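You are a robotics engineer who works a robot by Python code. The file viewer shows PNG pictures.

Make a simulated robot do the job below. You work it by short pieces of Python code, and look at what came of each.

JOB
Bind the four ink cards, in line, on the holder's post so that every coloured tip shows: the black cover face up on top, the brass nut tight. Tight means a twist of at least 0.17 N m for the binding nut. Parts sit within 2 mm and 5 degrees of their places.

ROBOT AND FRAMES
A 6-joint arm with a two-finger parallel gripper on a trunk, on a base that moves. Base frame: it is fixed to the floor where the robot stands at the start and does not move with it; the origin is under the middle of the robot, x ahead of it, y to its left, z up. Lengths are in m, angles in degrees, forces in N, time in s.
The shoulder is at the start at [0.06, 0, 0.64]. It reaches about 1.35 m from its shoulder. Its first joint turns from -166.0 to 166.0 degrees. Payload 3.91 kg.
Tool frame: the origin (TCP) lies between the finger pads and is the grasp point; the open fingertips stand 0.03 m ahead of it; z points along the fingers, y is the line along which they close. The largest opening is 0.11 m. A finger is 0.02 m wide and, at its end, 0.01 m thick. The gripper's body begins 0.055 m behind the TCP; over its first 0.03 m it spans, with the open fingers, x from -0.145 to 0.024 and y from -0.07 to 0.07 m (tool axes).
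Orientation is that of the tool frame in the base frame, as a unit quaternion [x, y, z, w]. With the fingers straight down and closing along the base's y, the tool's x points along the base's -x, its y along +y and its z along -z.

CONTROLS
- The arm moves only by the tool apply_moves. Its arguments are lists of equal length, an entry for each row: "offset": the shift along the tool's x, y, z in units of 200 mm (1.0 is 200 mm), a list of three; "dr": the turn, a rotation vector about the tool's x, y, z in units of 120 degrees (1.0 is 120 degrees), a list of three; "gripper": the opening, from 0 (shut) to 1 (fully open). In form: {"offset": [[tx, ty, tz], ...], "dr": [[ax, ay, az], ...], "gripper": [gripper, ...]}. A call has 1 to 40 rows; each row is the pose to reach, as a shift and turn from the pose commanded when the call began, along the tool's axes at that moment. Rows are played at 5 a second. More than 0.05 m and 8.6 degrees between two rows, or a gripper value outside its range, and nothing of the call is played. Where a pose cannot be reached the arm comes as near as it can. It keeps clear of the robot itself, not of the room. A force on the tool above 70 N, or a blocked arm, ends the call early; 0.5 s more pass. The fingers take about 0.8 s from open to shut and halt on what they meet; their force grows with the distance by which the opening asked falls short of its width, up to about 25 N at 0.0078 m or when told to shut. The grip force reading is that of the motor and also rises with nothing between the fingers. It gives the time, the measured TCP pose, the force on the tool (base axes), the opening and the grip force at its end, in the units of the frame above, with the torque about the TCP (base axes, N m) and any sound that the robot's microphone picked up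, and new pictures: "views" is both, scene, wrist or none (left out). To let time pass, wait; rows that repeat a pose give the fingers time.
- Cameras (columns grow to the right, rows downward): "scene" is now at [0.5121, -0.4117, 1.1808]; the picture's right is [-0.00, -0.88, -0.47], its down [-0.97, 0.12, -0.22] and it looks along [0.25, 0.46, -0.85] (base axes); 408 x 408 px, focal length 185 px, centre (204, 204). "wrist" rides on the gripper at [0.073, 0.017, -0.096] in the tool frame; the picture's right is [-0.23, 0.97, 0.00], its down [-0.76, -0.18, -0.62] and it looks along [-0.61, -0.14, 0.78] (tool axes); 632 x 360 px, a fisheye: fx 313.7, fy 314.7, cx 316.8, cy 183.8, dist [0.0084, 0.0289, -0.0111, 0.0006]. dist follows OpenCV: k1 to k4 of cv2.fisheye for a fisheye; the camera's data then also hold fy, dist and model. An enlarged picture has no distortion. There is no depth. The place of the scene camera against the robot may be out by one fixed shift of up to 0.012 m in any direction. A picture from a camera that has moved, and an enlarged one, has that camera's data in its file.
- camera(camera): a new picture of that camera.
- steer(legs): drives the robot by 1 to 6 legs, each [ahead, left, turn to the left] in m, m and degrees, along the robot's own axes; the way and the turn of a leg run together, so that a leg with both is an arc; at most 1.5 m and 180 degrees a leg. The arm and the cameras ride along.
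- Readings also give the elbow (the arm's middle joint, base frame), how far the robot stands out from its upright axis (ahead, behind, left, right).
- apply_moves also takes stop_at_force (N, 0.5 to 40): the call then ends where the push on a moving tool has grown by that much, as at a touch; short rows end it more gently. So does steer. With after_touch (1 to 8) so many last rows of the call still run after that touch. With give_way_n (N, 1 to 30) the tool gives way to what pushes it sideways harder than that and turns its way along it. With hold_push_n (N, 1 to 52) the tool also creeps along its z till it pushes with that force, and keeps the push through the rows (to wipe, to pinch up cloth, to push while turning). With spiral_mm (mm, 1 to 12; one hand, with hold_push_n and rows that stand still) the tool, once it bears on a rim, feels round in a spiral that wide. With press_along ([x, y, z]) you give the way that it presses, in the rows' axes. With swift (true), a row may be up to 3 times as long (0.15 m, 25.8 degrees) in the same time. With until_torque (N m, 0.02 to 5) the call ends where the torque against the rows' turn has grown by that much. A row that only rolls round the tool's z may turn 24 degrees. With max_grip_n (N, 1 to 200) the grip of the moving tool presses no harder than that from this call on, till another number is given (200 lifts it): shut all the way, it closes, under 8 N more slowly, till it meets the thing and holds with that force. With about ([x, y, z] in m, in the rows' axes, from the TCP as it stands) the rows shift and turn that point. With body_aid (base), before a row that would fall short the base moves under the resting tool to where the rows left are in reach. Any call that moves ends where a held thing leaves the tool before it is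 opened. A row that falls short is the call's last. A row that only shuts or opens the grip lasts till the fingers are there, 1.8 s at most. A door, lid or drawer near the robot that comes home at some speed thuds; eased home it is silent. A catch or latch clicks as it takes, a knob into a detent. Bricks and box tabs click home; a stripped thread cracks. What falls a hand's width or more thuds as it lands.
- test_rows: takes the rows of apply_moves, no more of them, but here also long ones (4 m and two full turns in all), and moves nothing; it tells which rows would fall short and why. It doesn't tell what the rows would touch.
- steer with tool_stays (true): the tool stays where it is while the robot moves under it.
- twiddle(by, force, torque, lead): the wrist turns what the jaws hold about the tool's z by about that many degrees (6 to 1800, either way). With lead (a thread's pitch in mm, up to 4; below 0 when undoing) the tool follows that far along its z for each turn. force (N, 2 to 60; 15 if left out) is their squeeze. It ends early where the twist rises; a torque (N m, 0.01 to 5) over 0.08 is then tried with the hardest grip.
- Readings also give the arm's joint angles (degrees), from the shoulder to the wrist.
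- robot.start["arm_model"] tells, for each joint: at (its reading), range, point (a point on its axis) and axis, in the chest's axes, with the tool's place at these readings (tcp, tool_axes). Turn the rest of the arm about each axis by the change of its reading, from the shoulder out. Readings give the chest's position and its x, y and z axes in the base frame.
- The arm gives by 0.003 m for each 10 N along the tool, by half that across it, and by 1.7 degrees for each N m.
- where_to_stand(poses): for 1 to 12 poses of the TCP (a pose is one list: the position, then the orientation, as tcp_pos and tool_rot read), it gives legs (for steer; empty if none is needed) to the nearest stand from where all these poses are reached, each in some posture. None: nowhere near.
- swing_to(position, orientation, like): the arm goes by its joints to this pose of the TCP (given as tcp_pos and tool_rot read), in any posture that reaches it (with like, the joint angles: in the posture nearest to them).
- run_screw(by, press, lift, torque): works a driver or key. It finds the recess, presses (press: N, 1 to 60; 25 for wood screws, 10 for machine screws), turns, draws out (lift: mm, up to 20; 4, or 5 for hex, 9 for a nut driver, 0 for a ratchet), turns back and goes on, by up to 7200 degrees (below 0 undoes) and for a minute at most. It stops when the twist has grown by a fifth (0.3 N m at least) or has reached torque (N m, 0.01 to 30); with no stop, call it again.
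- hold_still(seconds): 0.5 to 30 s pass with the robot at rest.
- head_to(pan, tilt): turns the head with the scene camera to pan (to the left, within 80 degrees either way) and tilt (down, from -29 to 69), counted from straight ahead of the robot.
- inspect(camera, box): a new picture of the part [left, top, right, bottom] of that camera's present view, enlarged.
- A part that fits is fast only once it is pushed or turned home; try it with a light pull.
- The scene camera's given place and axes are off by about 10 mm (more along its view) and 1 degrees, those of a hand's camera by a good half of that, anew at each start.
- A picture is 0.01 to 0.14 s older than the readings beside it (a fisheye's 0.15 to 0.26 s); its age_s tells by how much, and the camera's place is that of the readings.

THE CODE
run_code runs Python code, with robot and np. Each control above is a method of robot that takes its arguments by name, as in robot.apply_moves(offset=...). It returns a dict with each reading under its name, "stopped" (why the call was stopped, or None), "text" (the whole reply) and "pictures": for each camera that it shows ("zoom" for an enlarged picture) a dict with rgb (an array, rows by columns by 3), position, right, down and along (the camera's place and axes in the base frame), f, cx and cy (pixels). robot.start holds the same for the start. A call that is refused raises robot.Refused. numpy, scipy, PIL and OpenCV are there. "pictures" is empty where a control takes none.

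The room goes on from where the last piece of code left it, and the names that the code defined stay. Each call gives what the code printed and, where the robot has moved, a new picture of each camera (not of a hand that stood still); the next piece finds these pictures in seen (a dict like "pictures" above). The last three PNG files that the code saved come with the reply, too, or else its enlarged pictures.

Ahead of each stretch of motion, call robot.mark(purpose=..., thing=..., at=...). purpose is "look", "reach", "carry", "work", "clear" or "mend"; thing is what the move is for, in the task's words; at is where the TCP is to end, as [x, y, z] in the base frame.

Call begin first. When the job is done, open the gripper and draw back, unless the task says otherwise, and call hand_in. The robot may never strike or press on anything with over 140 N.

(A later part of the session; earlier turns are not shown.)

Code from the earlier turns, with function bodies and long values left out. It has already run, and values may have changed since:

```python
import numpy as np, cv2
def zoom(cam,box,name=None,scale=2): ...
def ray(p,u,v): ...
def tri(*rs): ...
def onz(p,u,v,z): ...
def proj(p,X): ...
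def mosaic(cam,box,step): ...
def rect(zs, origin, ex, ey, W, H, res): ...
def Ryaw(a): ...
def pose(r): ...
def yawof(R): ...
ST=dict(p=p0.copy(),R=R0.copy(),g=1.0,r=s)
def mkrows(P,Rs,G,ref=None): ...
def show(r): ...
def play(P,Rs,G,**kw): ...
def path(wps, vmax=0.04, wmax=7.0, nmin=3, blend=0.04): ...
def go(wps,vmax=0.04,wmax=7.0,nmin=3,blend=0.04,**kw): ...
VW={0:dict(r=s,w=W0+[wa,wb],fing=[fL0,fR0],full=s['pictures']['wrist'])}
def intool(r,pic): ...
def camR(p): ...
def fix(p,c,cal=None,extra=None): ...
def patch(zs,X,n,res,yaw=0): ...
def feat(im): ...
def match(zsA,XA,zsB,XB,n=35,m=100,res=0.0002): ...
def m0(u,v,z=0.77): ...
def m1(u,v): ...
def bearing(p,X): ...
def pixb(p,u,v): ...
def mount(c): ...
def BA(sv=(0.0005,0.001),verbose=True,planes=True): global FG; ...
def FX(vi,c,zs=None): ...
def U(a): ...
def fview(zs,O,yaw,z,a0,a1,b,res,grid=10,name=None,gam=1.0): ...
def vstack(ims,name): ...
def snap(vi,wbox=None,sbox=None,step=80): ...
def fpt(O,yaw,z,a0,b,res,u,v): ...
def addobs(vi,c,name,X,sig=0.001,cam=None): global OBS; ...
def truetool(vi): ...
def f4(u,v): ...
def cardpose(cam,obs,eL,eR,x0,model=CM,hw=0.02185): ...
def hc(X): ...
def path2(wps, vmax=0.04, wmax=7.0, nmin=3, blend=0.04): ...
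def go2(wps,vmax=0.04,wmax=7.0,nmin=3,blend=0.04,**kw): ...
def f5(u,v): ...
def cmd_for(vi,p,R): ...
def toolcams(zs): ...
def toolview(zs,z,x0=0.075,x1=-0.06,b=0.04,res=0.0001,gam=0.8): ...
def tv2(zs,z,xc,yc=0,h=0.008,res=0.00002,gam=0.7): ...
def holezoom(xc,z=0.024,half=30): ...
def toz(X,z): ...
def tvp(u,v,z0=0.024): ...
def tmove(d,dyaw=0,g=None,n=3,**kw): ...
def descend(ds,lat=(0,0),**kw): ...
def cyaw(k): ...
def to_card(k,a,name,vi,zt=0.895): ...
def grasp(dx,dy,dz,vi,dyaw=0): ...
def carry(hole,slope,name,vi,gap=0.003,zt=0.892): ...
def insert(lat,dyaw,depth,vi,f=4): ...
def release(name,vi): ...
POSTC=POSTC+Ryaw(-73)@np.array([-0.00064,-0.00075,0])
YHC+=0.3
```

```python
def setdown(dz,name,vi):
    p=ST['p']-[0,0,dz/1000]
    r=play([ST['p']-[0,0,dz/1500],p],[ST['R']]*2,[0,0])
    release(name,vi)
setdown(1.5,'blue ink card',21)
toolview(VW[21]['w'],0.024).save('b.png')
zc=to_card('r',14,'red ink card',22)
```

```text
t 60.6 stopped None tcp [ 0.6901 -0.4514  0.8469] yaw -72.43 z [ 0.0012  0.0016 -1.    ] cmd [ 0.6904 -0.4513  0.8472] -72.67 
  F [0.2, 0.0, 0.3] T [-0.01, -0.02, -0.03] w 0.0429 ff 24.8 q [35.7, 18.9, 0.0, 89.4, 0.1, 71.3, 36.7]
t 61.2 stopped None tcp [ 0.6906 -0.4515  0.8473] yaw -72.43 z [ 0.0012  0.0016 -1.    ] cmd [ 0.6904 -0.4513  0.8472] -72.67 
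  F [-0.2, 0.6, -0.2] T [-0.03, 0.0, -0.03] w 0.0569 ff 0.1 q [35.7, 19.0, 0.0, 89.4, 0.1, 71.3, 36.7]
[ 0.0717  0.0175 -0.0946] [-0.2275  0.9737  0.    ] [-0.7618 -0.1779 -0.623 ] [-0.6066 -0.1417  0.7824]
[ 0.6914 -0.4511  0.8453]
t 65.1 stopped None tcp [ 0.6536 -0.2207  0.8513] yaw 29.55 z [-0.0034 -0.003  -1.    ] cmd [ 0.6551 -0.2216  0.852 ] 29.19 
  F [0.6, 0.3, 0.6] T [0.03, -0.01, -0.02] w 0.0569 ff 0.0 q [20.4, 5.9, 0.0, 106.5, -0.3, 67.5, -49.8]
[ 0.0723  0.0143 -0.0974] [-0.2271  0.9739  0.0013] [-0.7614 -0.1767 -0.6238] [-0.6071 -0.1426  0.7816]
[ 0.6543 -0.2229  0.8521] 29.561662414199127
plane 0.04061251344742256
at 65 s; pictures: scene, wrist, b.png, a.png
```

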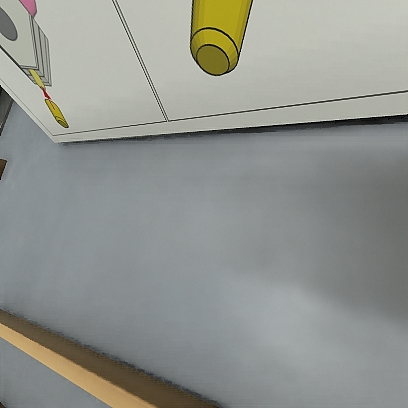

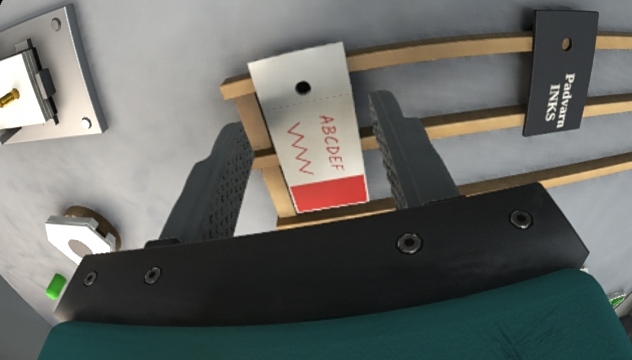

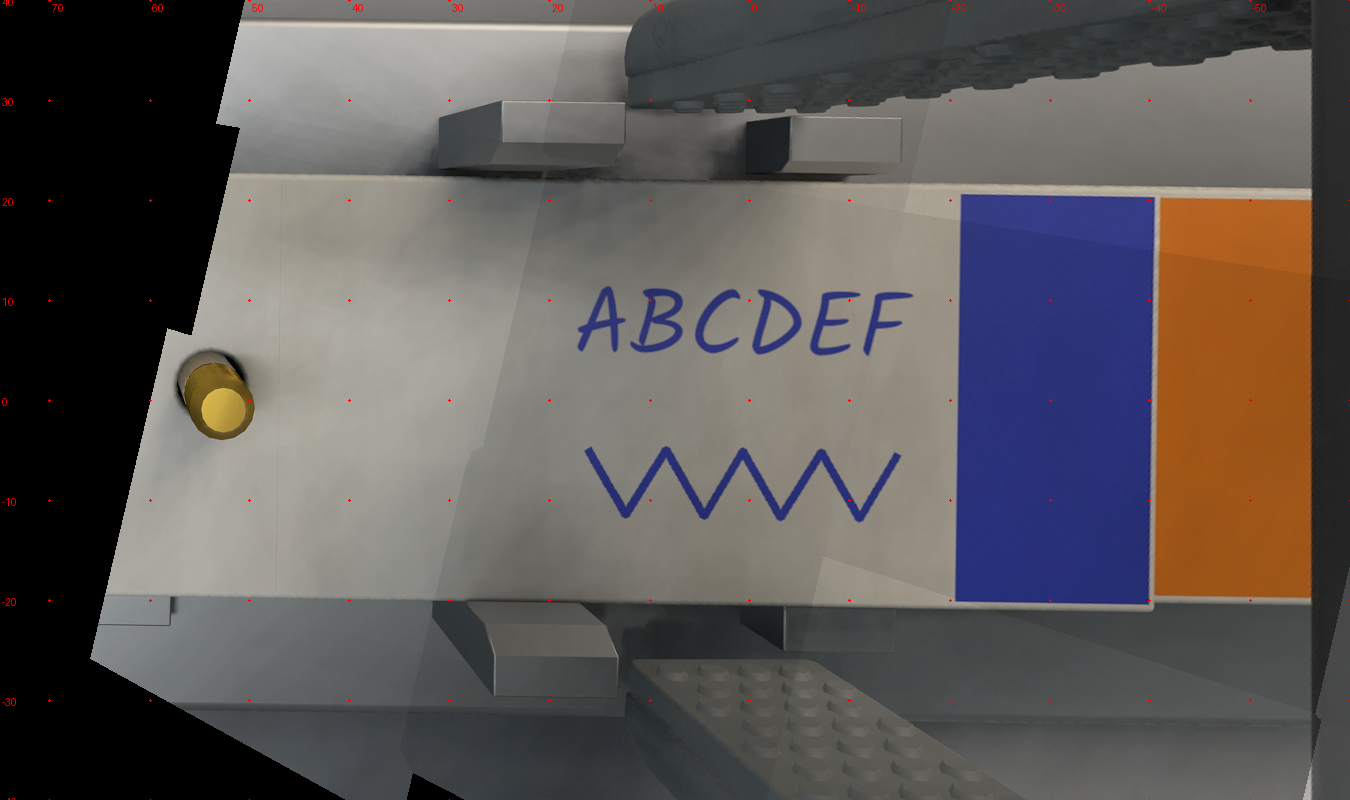

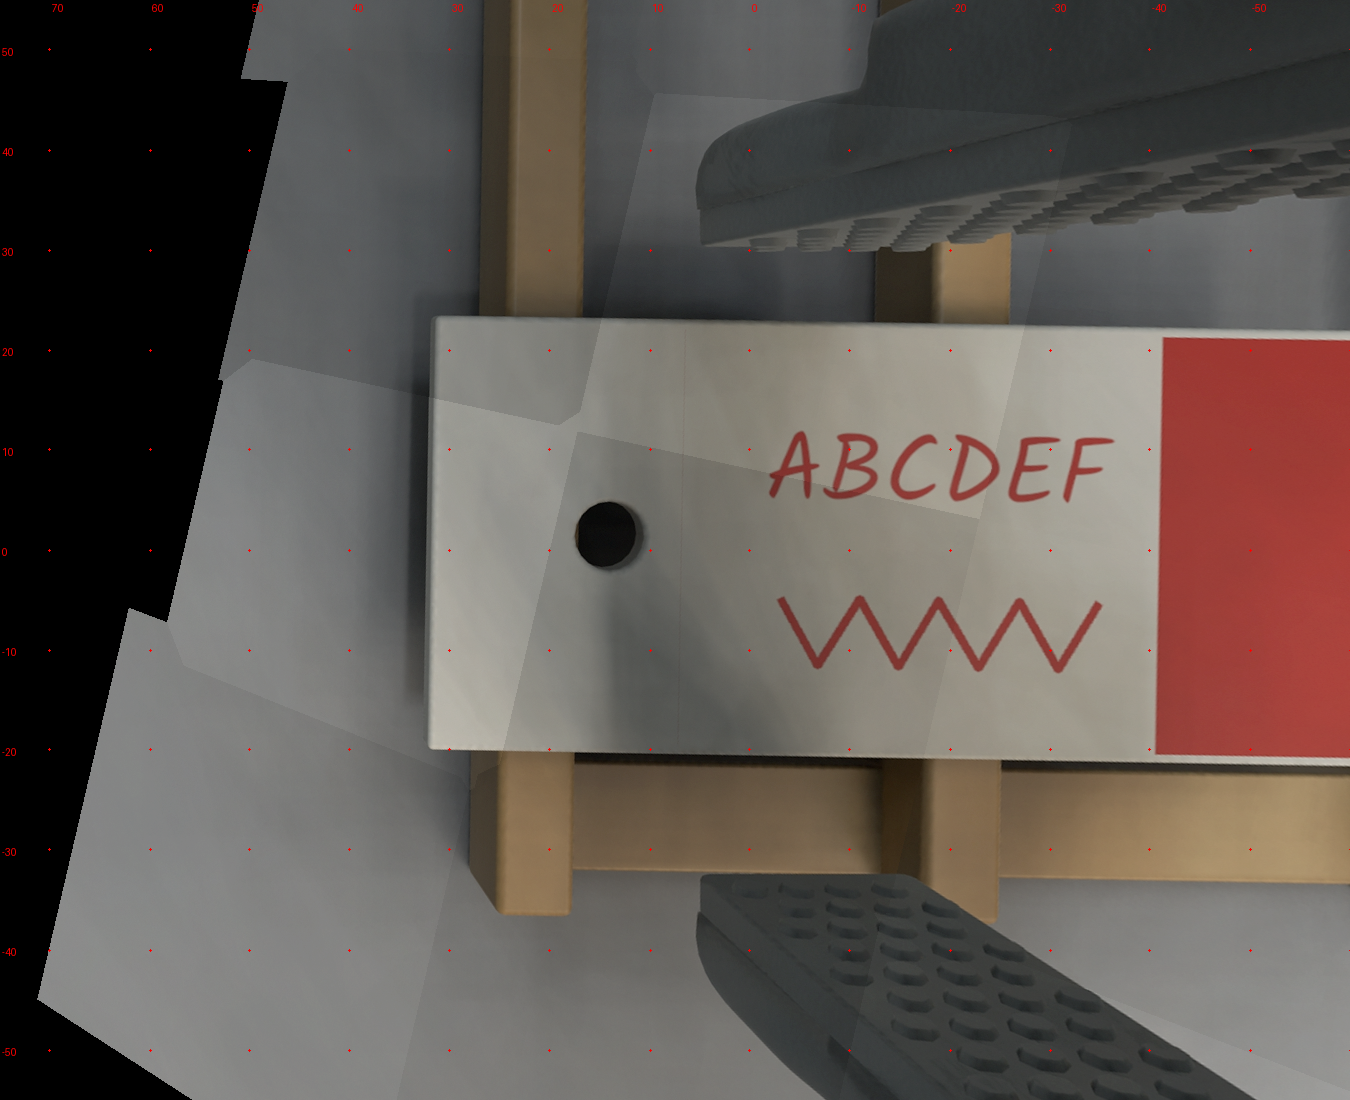

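```python
grasp(0.3,1.0,16.0,23,dyaw=-0.4)
```

```text
t 66.8 stopped None tcp [ 0.6526 -0.2214  0.8362] yaw 28.96 z [-0.0029 -0.0049 -1.    ] cmd [ 0.6544 -0.2209  0.836 ] 28.79 
  F [0.2, 0.0, 0.0] T [-0.01, 0.01, 0.05] w 0.0569 ff 0.0 q [20.4, 6.3, 0.0, 107.7, -0.2, 65.9, -49.3]
t 67.9 stopped None tcp [ 0.6529 -0.2204  0.8364] yaw 28.96 z [-0.0034 -0.0029 -1.    ] cmd [ 0.6544 -0.2209  0.836 ] 28.79 
  F [0.5, 0.1, 0.5] T [-0.04, -0.04, 0.0] w 0.043 ff 25.5 q [20.4, 6.3, 0.0, 107.7, -0.1, 65.9, -49.4]
[ 0.0718  0.0152 -0.0961] [-0.2274  0.9739 -0.003 ] [-0.7611 -0.1797 -0.6233] [-0.6074 -0.1394  0.7821]
[ 0.6533 -0.2213  0.8359]
at 68 s; pictures: scene, wrist, a.png
```

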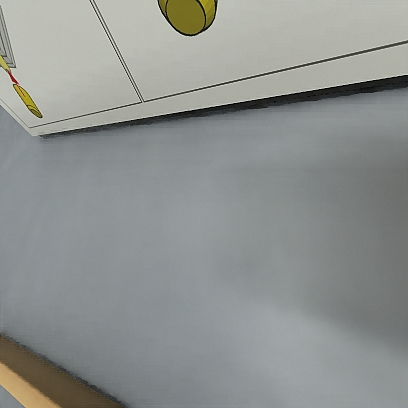

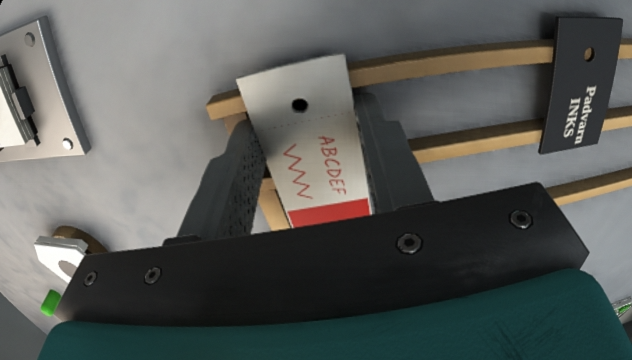

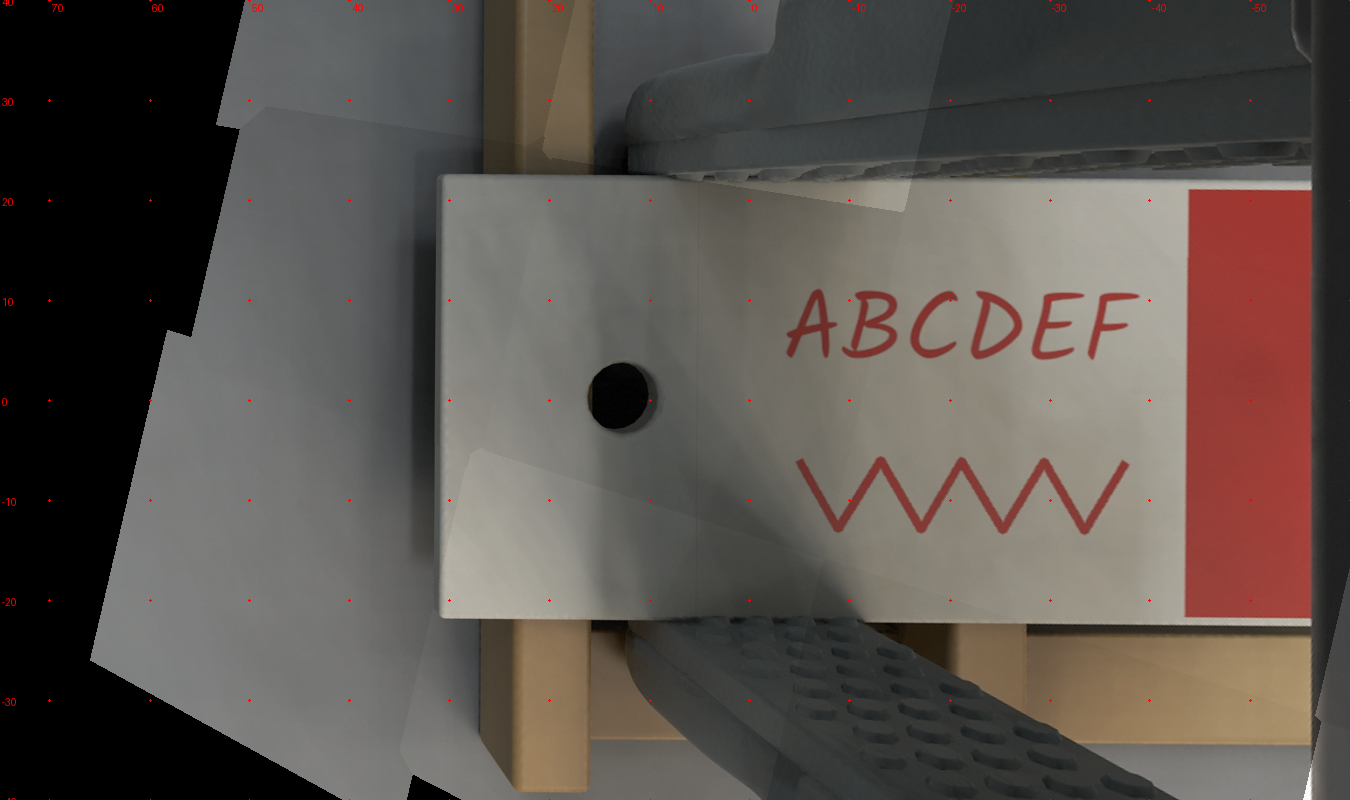

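```python
YHC-=0.25
carry([13.1,0.35,23],0.5,'red ink card',24,gap=0.004)
```

```text
t 72.5 stopped None tcp [ 0.6777 -0.4131  0.8642] yaw -72.43 z [-0.0012 -0.0016 -1.    ] cmd [ 0.6782 -0.4131  0.863 ] -72.87 
  F [-0.5, 0.6, 0.4] T [-0.04, -0.02, 0.04] w 0.043 ff 25.2 q [33.7, 15.6, 0.0, 92.7, -0.2, 71.4, 38.7]
[ 0.0715  0.0187 -0.0947] [-0.2273  0.9738 -0.0007] [-0.76   -0.1778 -0.6251] [-0.6088 -0.1415  0.7805]
[ 0.68   -0.4128  0.8625]
at 73 s; pictures: scene, wrist, a.png, b.png
```

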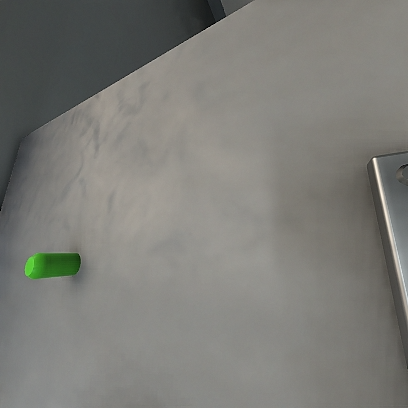

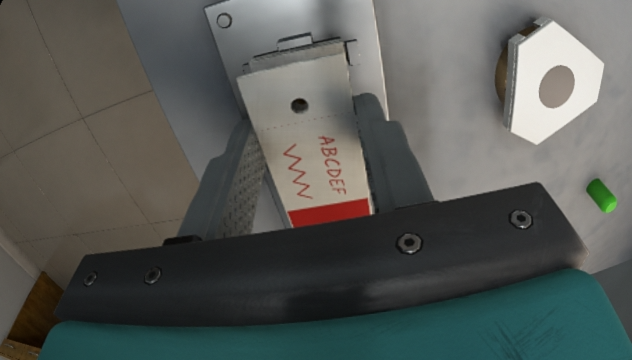

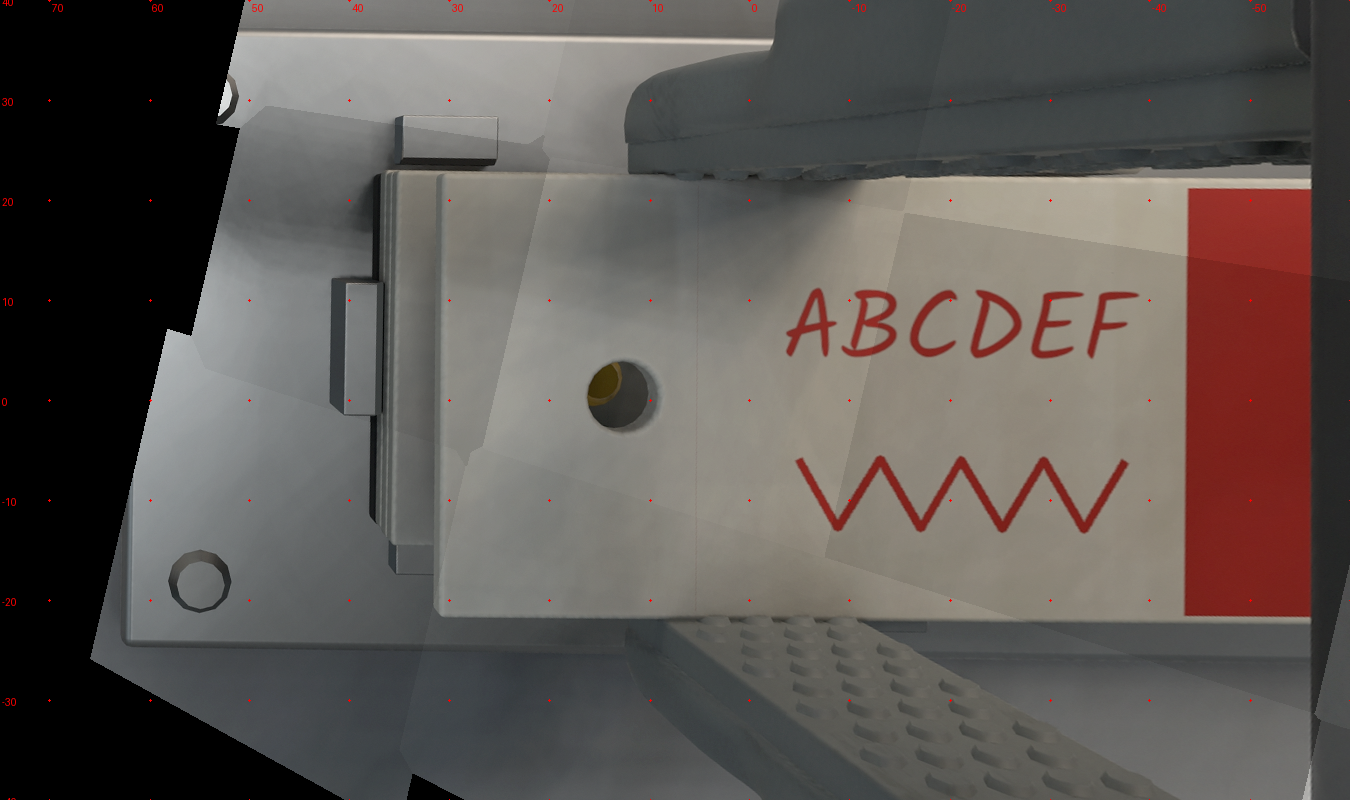

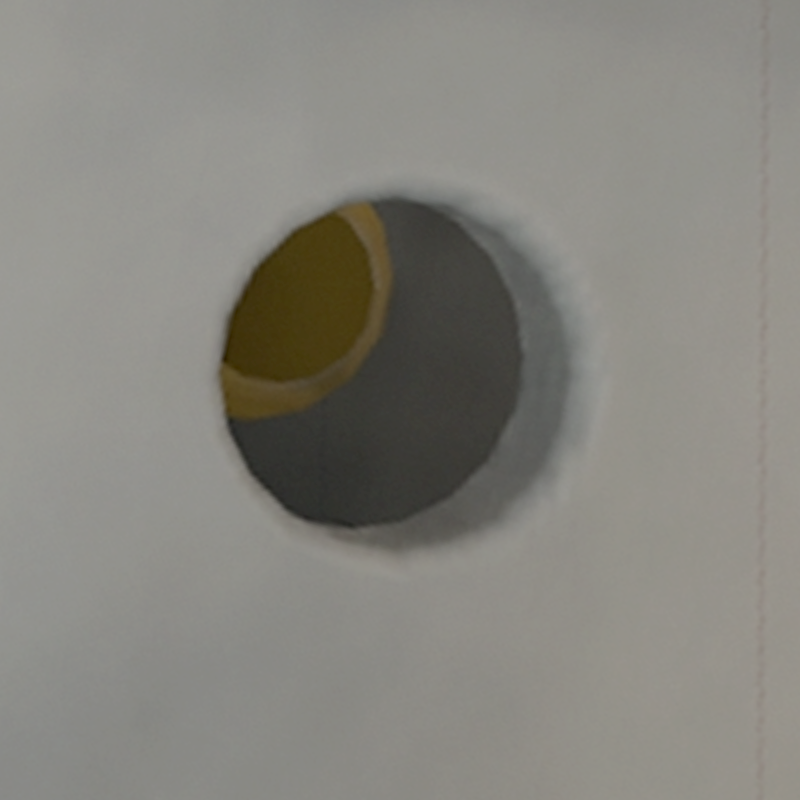

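```python
PR,RR=insert((-0.6,0.7),-0.1,14.6,25)
```

```text
t 75.3 stopped stopped in row 10: the force on the tool changed by as much as was asked; the commanded pose now lies on the row's line, as far along as the tool got tcp [ 0.6774 -0.4138  0.8504] yaw -72.85 z [-0.0008 -0.0044 -1.    ] cmd [ 0.6774 -0.4138  0.8504] -72.85 
  F [1.0, 0.4, 0.9] T [0.03, -0.02, 0.04] w 0.043 ff 25.2 q [33.8, 15.9, 0.0, 93.4, -0.1, 70.3, 39.1]
[ 0.0734  0.0184 -0.0967] [-0.2276  0.9737  0.0004] [-0.7621 -0.1778 -0.6225] [-0.6061 -0.142   0.7826]
[ 0.6786 -0.4116  0.8505]
at 76 s; pictures: scene, wrist, a.png
```

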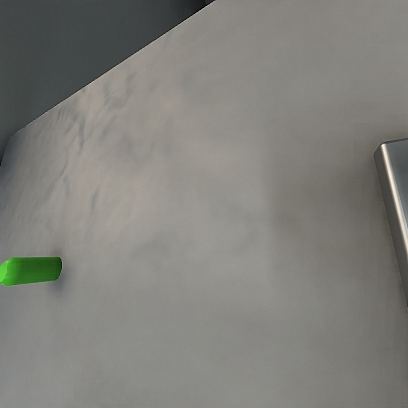

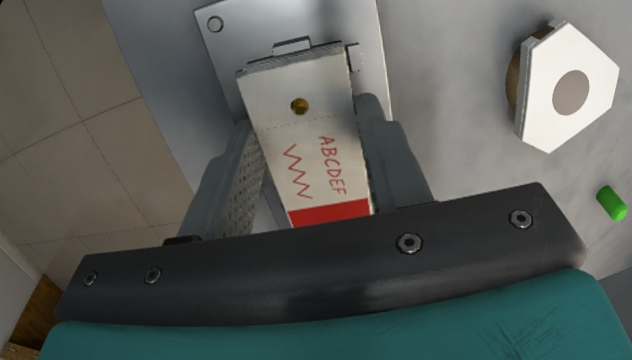

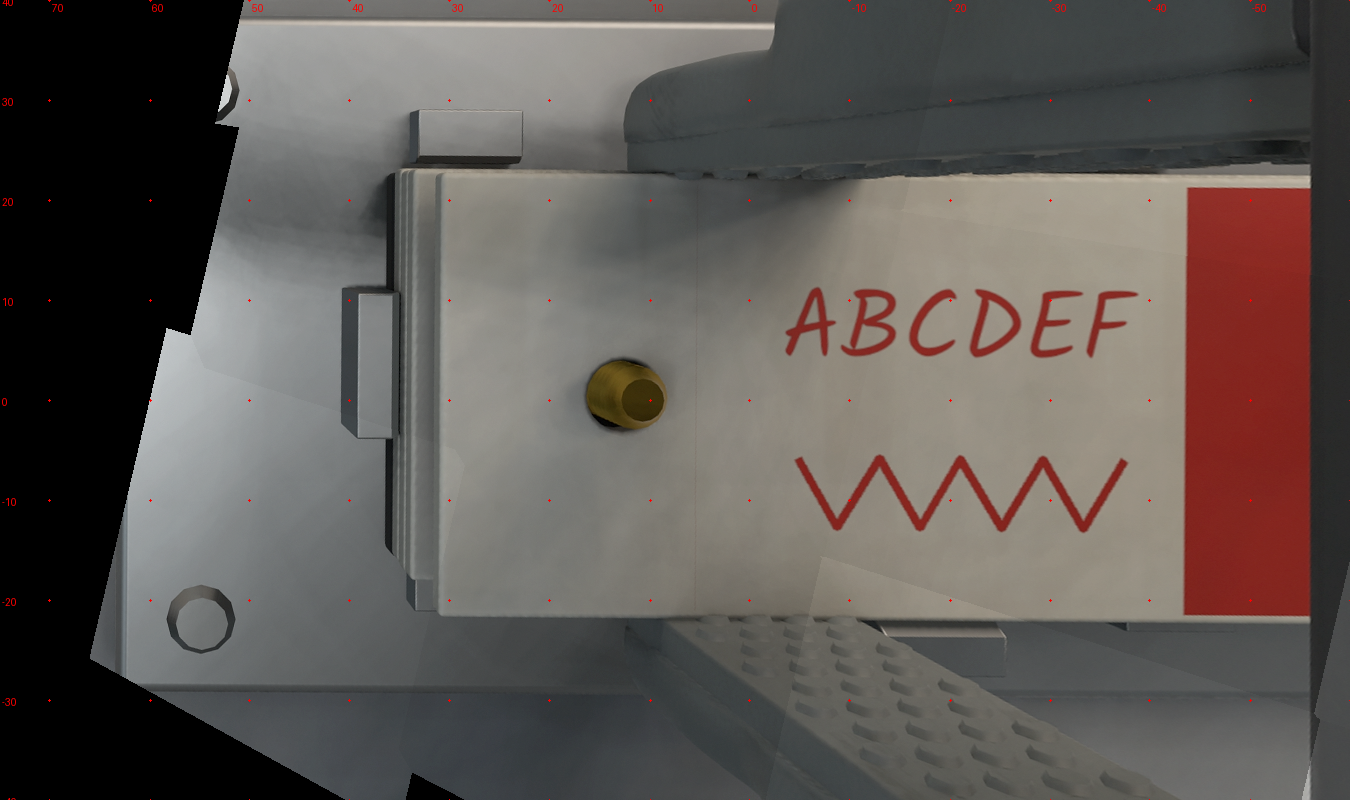

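```python
release('red ink card',26)
```

```text
t 76.2 stopped None tcp [ 0.6777 -0.4137  0.8499] yaw -72.85 z [-0.0012 -0.0016 -1.    ] cmd [ 0.6774 -0.4138  0.8504] -72.85 
  F [0.2, -0.6, -0.3] T [0.0, 0.01, -0.02] w 0.0567 ff 0.1 q [33.7, 16.0, 0.0, 93.4, -0.1, 70.4, 39.1]
[ 0.0712  0.0203 -0.0964] [-0.2272  0.9738  0.0013] [-0.7621 -0.1771 -0.6229] [-0.6064 -0.1426  0.7824]
[ 0.6811 -0.4131  0.8497]
at 76 s; pictures: scene, wrist, a.png
```

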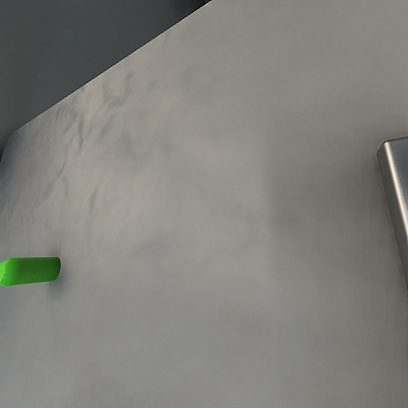

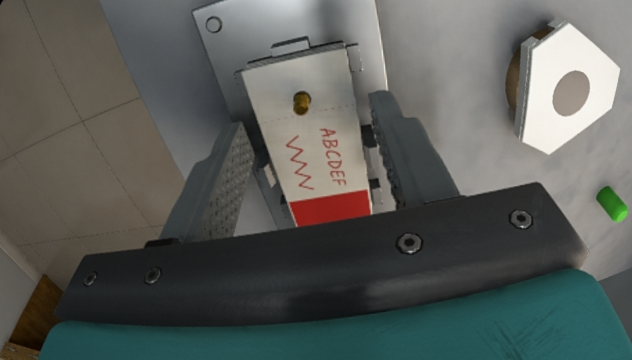

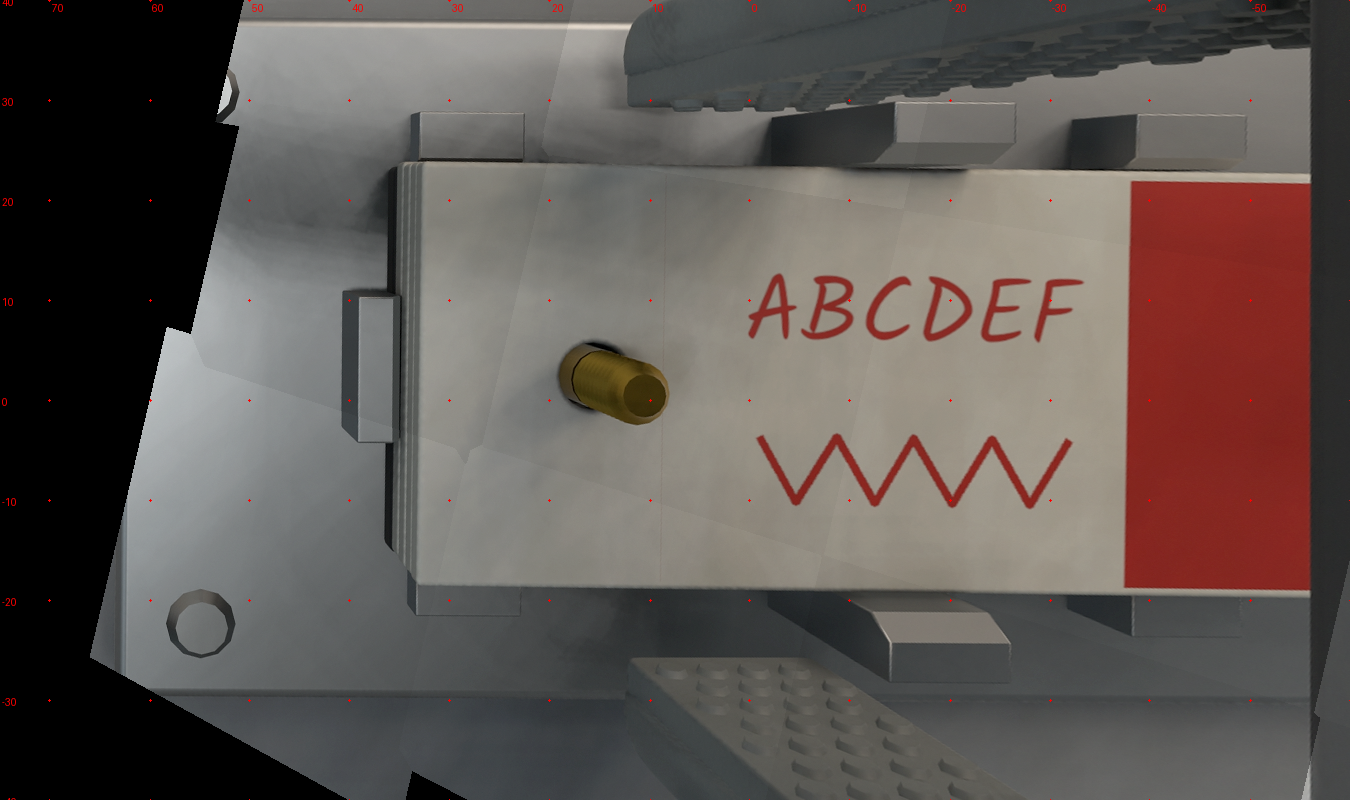

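```python
zc=to_card('k',15,'black cover',27)
```

```text
t 80.1 stopped None tcp [ 0.5861 -0.1004  0.8527] yaw 28.60 z [-0.0049  0.0029 -1.    ] cmd [ 0.5834 -0.1009  0.852 ] 28.64 
  F [0.8, 1.0, -0.3] T [0.0, -0.01, -0.03] w 0.0567 ff 0.1 q [10.8, -3.3, 0.0, 116.7, 0.1, 66.7, -39.5]
[ 0.072   0.0178 -0.0961] [-0.2291  0.9734  0.001 ] [-0.7604 -0.1784 -0.6246] [-0.6078 -0.1439  0.7811]
[ 0.5856 -0.0998  0.8524] 28.499742584397953
plane 0.04090203677606119
at 80 s; pictures: scene, wrist, a.png
```

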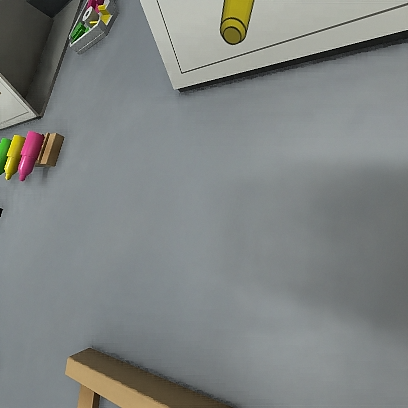

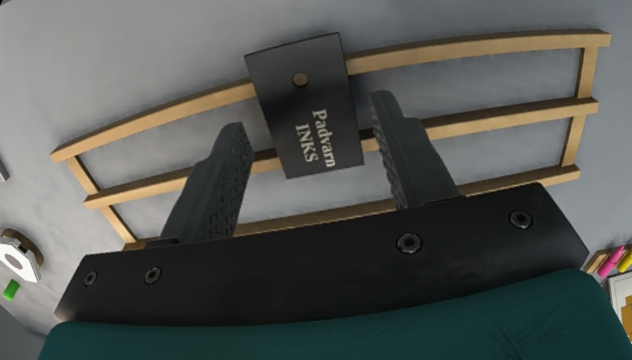

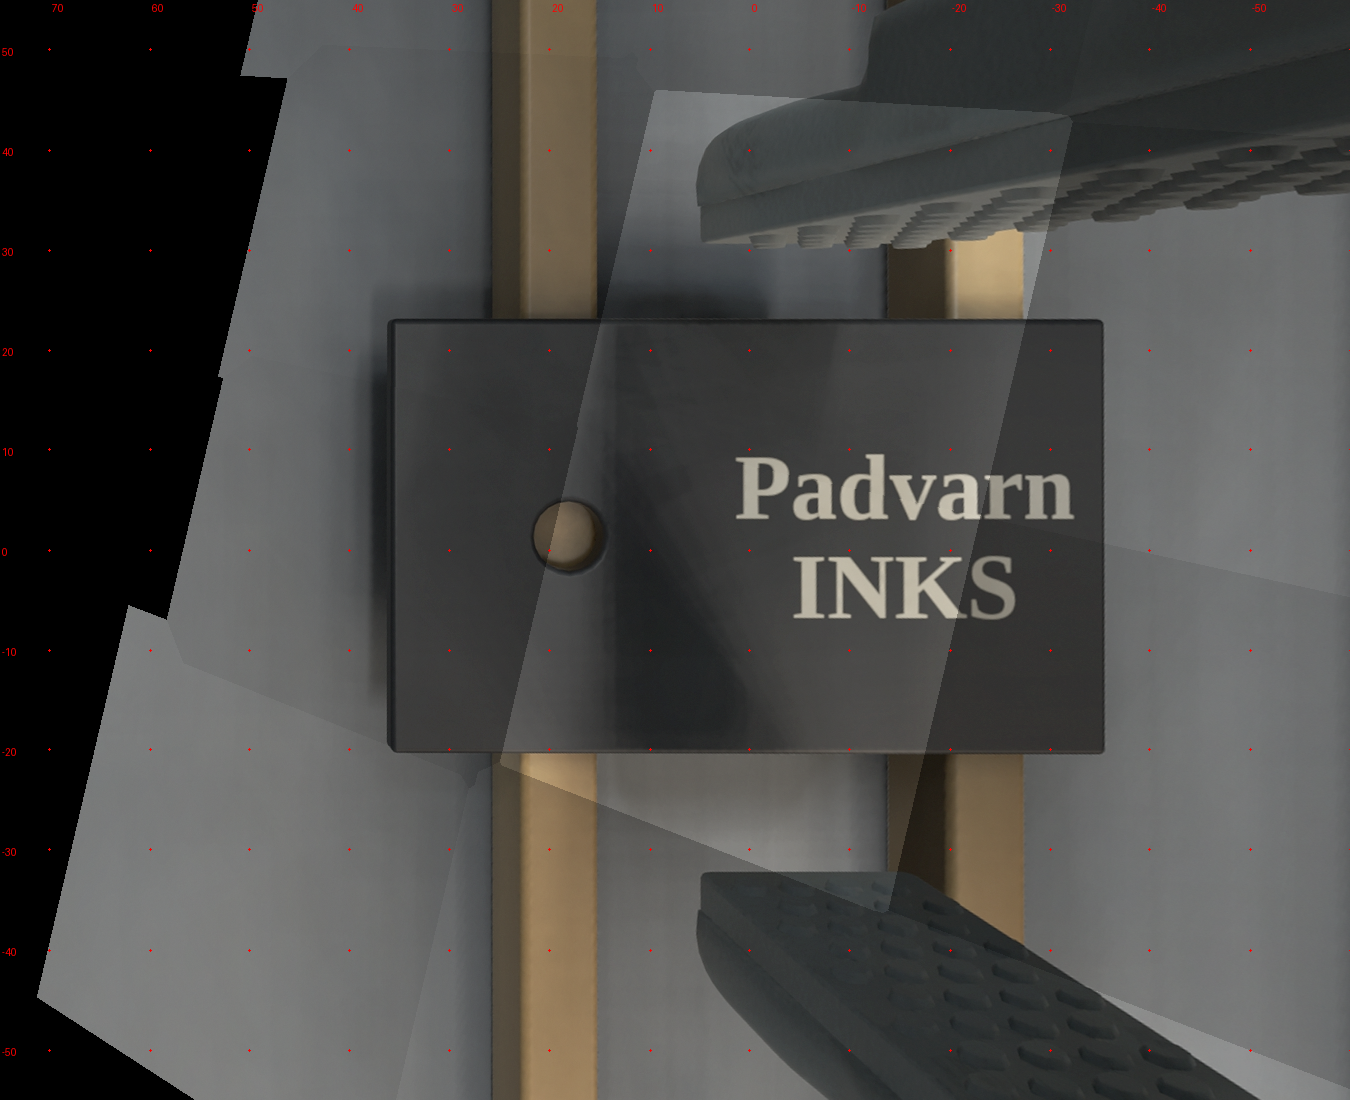

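```python
grasp(2.4,1.2,15.2,28,dyaw=0.3)
```

```text
t 81.6 stopped None tcp [ 0.5815 -0.1005  0.8383] yaw 28.96 z [-0.0029  0.0034 -1.    ] cmd [ 0.5808 -0.101   0.8368] 28.94 
  F [0.0, -0.4, -0.4] T [-0.03, -0.02, 0.01] w 0.0567 ff 0.0 q [11.0, -3.1, 0.0, 118.1, 0.1, 65.1, -40.1]
t 82.8 stopped None tcp [ 0.5814 -0.1004  0.8381] yaw 28.96 z [-0.0015  0.0058 -1.    ] cmd [ 0.5808 -0.101   0.8368] 28.94 
  F [0.8, -0.4, 1.0] T [0.0, 0.0, 0.01] w 0.0428 ff 25.4 q [11.0, -3.2, 0.0, 118.2, 0.3, 65.0, -40.2]
[ 0.0722  0.0157 -0.0961] [-0.2245  0.9745 -0.0015] [-0.7619 -0.1765 -0.6232] [-0.6075 -0.1388  0.7821]
[ 0.5814 -0.1012  0.8377]
at 83 s; pictures: scene, wrist, a.png
```

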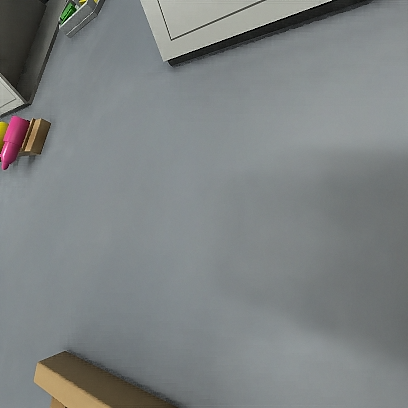

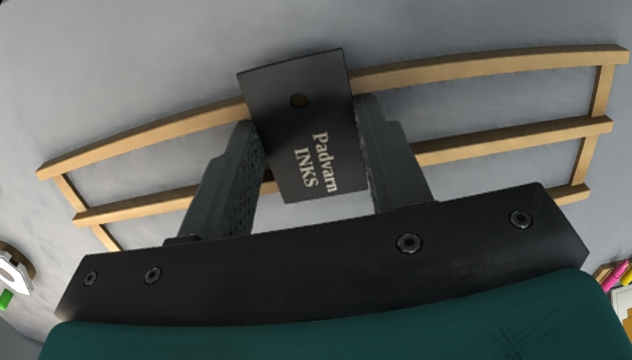

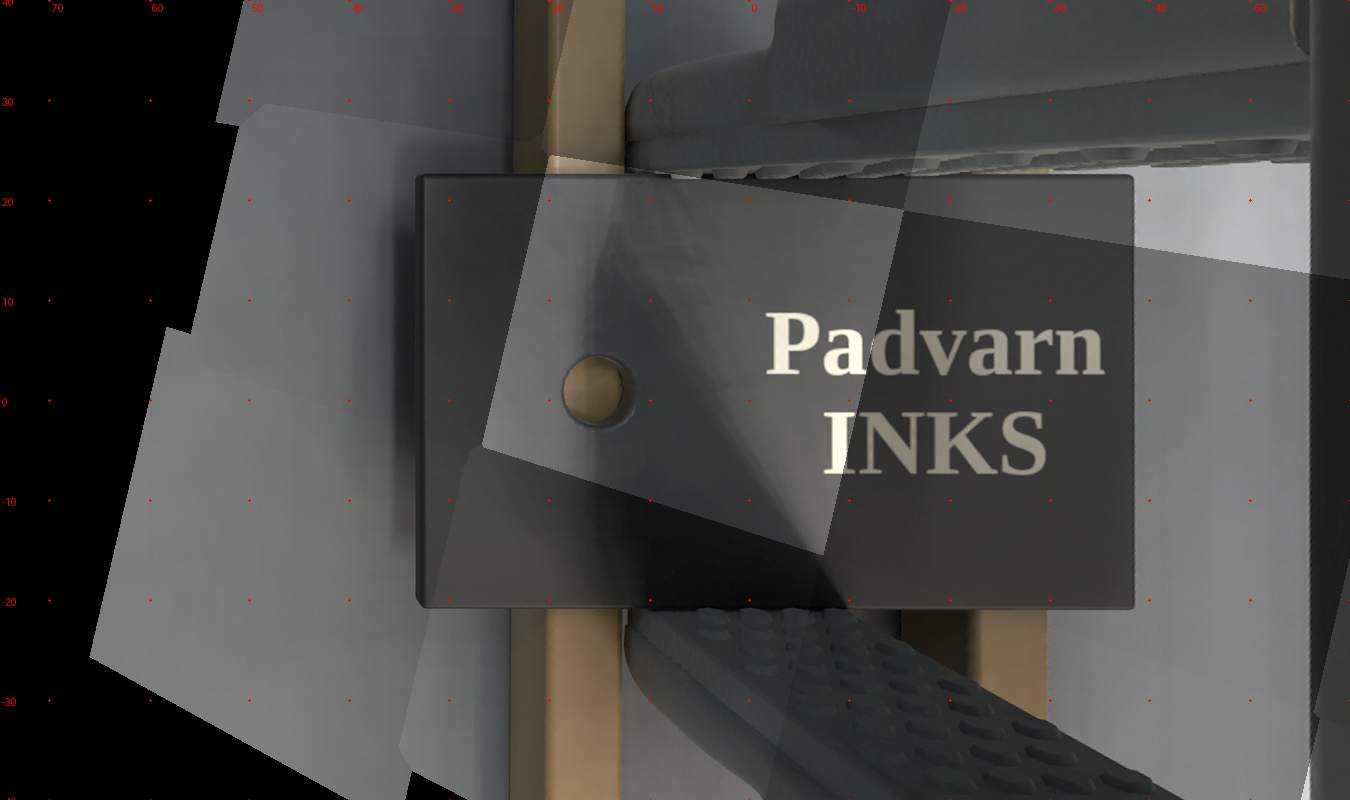

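```python
POSTC=POSTC+Ryaw(-73)@np.array([-0.0002,0.0006,0])
carry([14.57,0.6,25.3],0.05,'black cover',29,gap=0.0035)
```

```text
t 87.2 stopped None tcp [ 0.6793 -0.4152  0.8654] yaw -73.01 z [-0.0004  0.0028 -1.    ] cmd [ 0.6789 -0.4146  0.8648] -73.32 
  F [0.9, 0.3, 0.1] T [0.02, 0.0, 0.02] w 0.0428 ff 25.4 q [33.9, 15.9, 0.0, 91.9, 0.2, 72.0, 39.0]
[ 0.0705  0.0184 -0.0956] [-0.2297  0.9733 -0.0004] [-0.7618 -0.1801 -0.6224] [-0.6058 -0.1426  0.7827]
[ 0.681  -0.4158  0.8644]
at 87 s; pictures: scene, wrist, a.png, b.png
```

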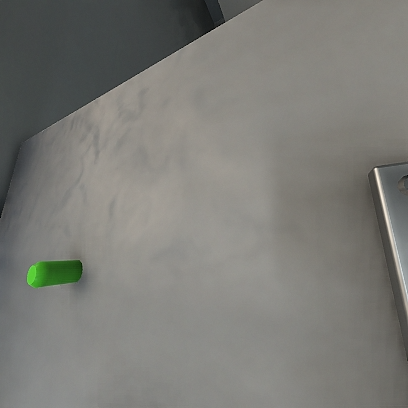

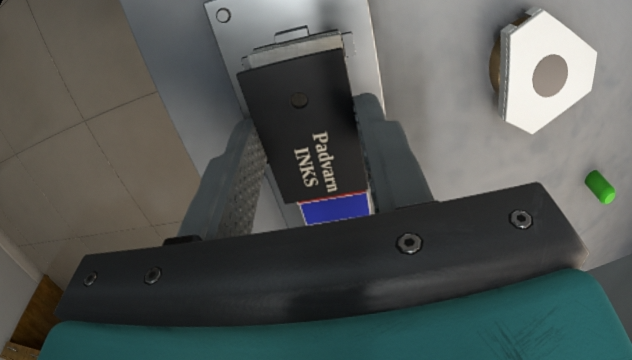

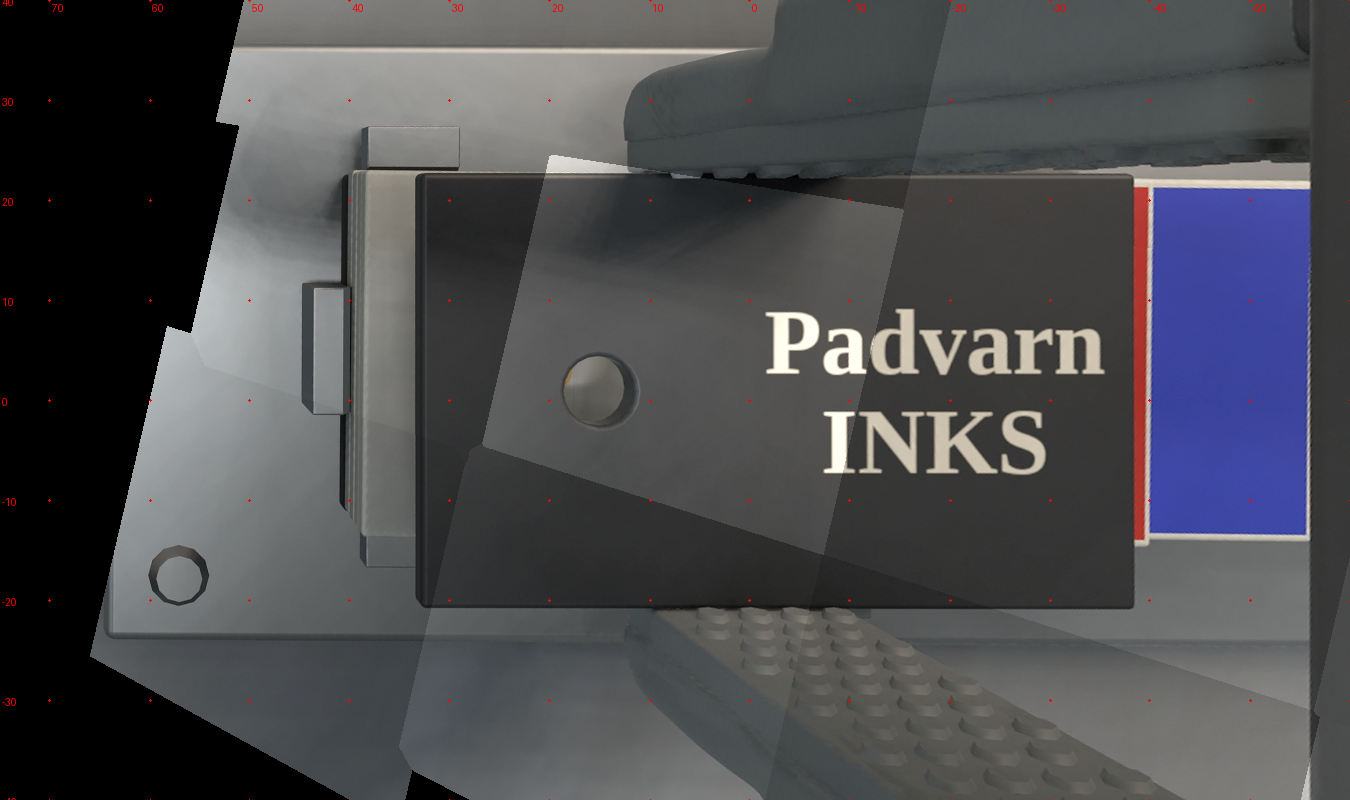

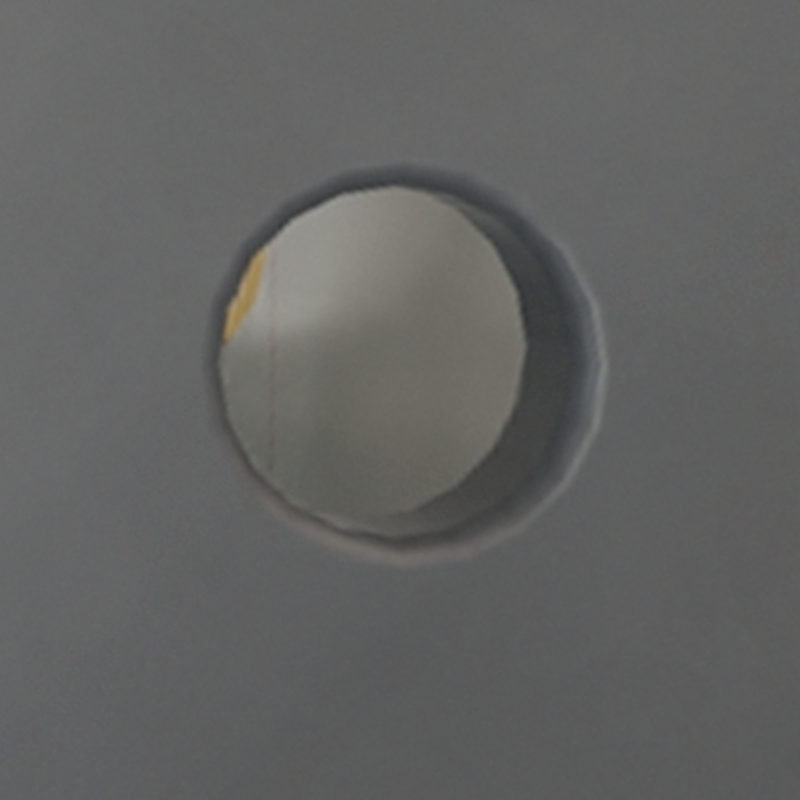

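```python
snap(30,[200,0,420,230]);print(truetool(30)[0])
toolview(VW[30]['w'],0.024).save('a.png')
tv2([holezoom(0.01457,0.0253)],0.0253,0.01457).save('b.png')
```

```text
[ 0.0705  0.0184 -0.0956] [-0.2297  0.9733 -0.0004] [-0.7618 -0.1801 -0.6224] [-0.6058 -0.1426  0.7827]
[ 0.681  -0.4158  0.8645]
at 87 s; pictures: a.png, b.png
```

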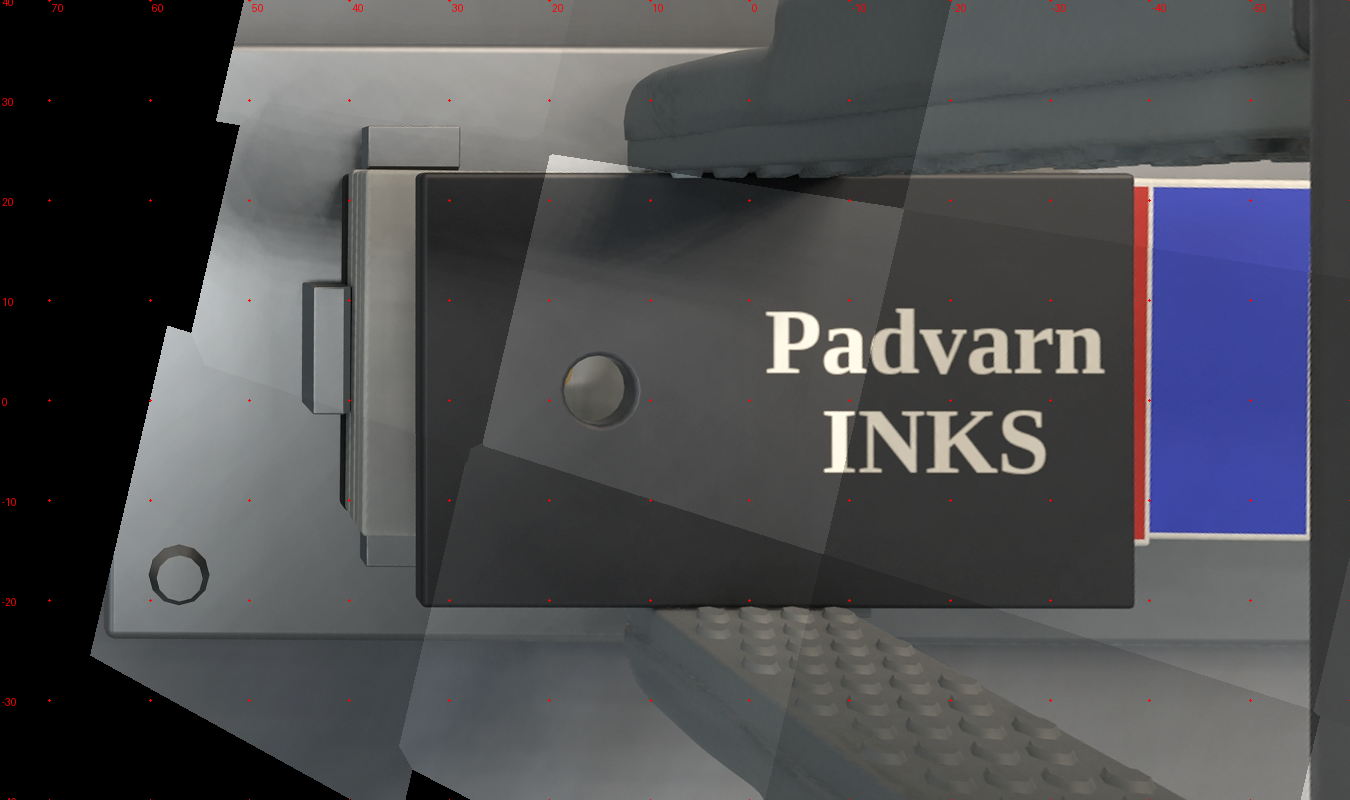

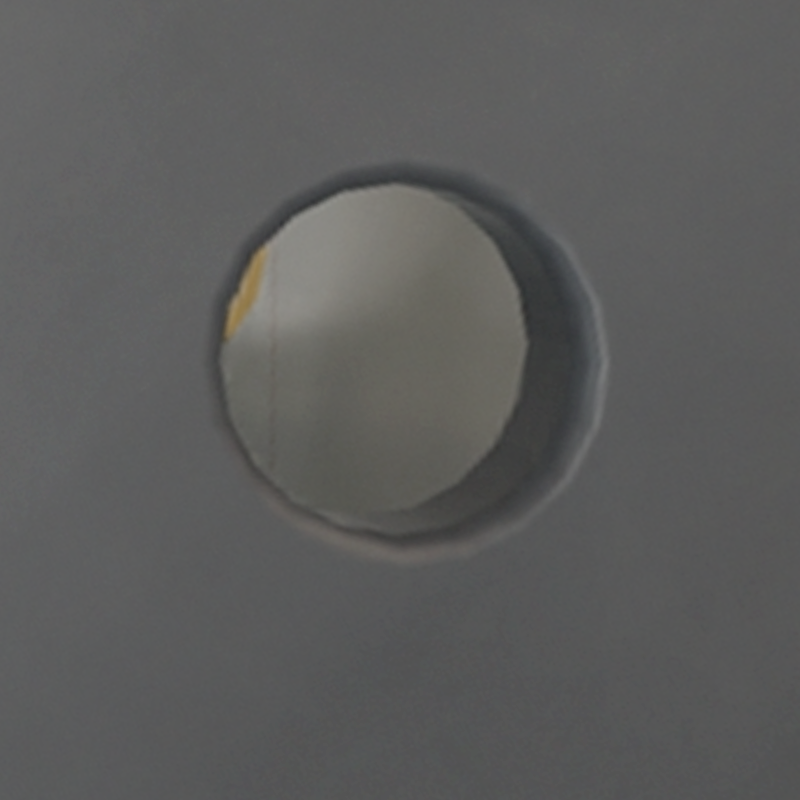

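```python
print(VW[30]['w'][0]['age_s'])
r=tmove([0.8,0.1,2.6],dyaw=-0.15,stop_at_force=3)
snap(31,[200,0,420,230]);print(truetool(31)[0])
toolview(VW[31]['w'],0.024).save('a.png')
tv2([holezoom(0.01457,0.0253)],0.0253,0.01457).save('b.png')
```

```text
0.218
t 88.2 stopped None tcp [ 0.6796 -0.4132  0.8616] yaw -73.49 z [-0.0004  0.0028 -1.    ] cmd [ 0.6787 -0.4138  0.8622] -73.47 
  F [-0.5, 0.6, 0.3] T [0.0, 0.03, 0.01] w 0.0428 ff 25.3 q [33.8, 15.9, 0.0, 92.3, 0.2, 71.7, 39.6]
[ 0.0721  0.017  -0.0968] [-0.2281  0.9736 -0.0012] [-0.7619 -0.1792 -0.6223] [-0.606  -0.1409  0.7828]
[ 0.6797 -0.4126  0.8618]
at 88 s; pictures: scene, wrist, a.png, b.png
```

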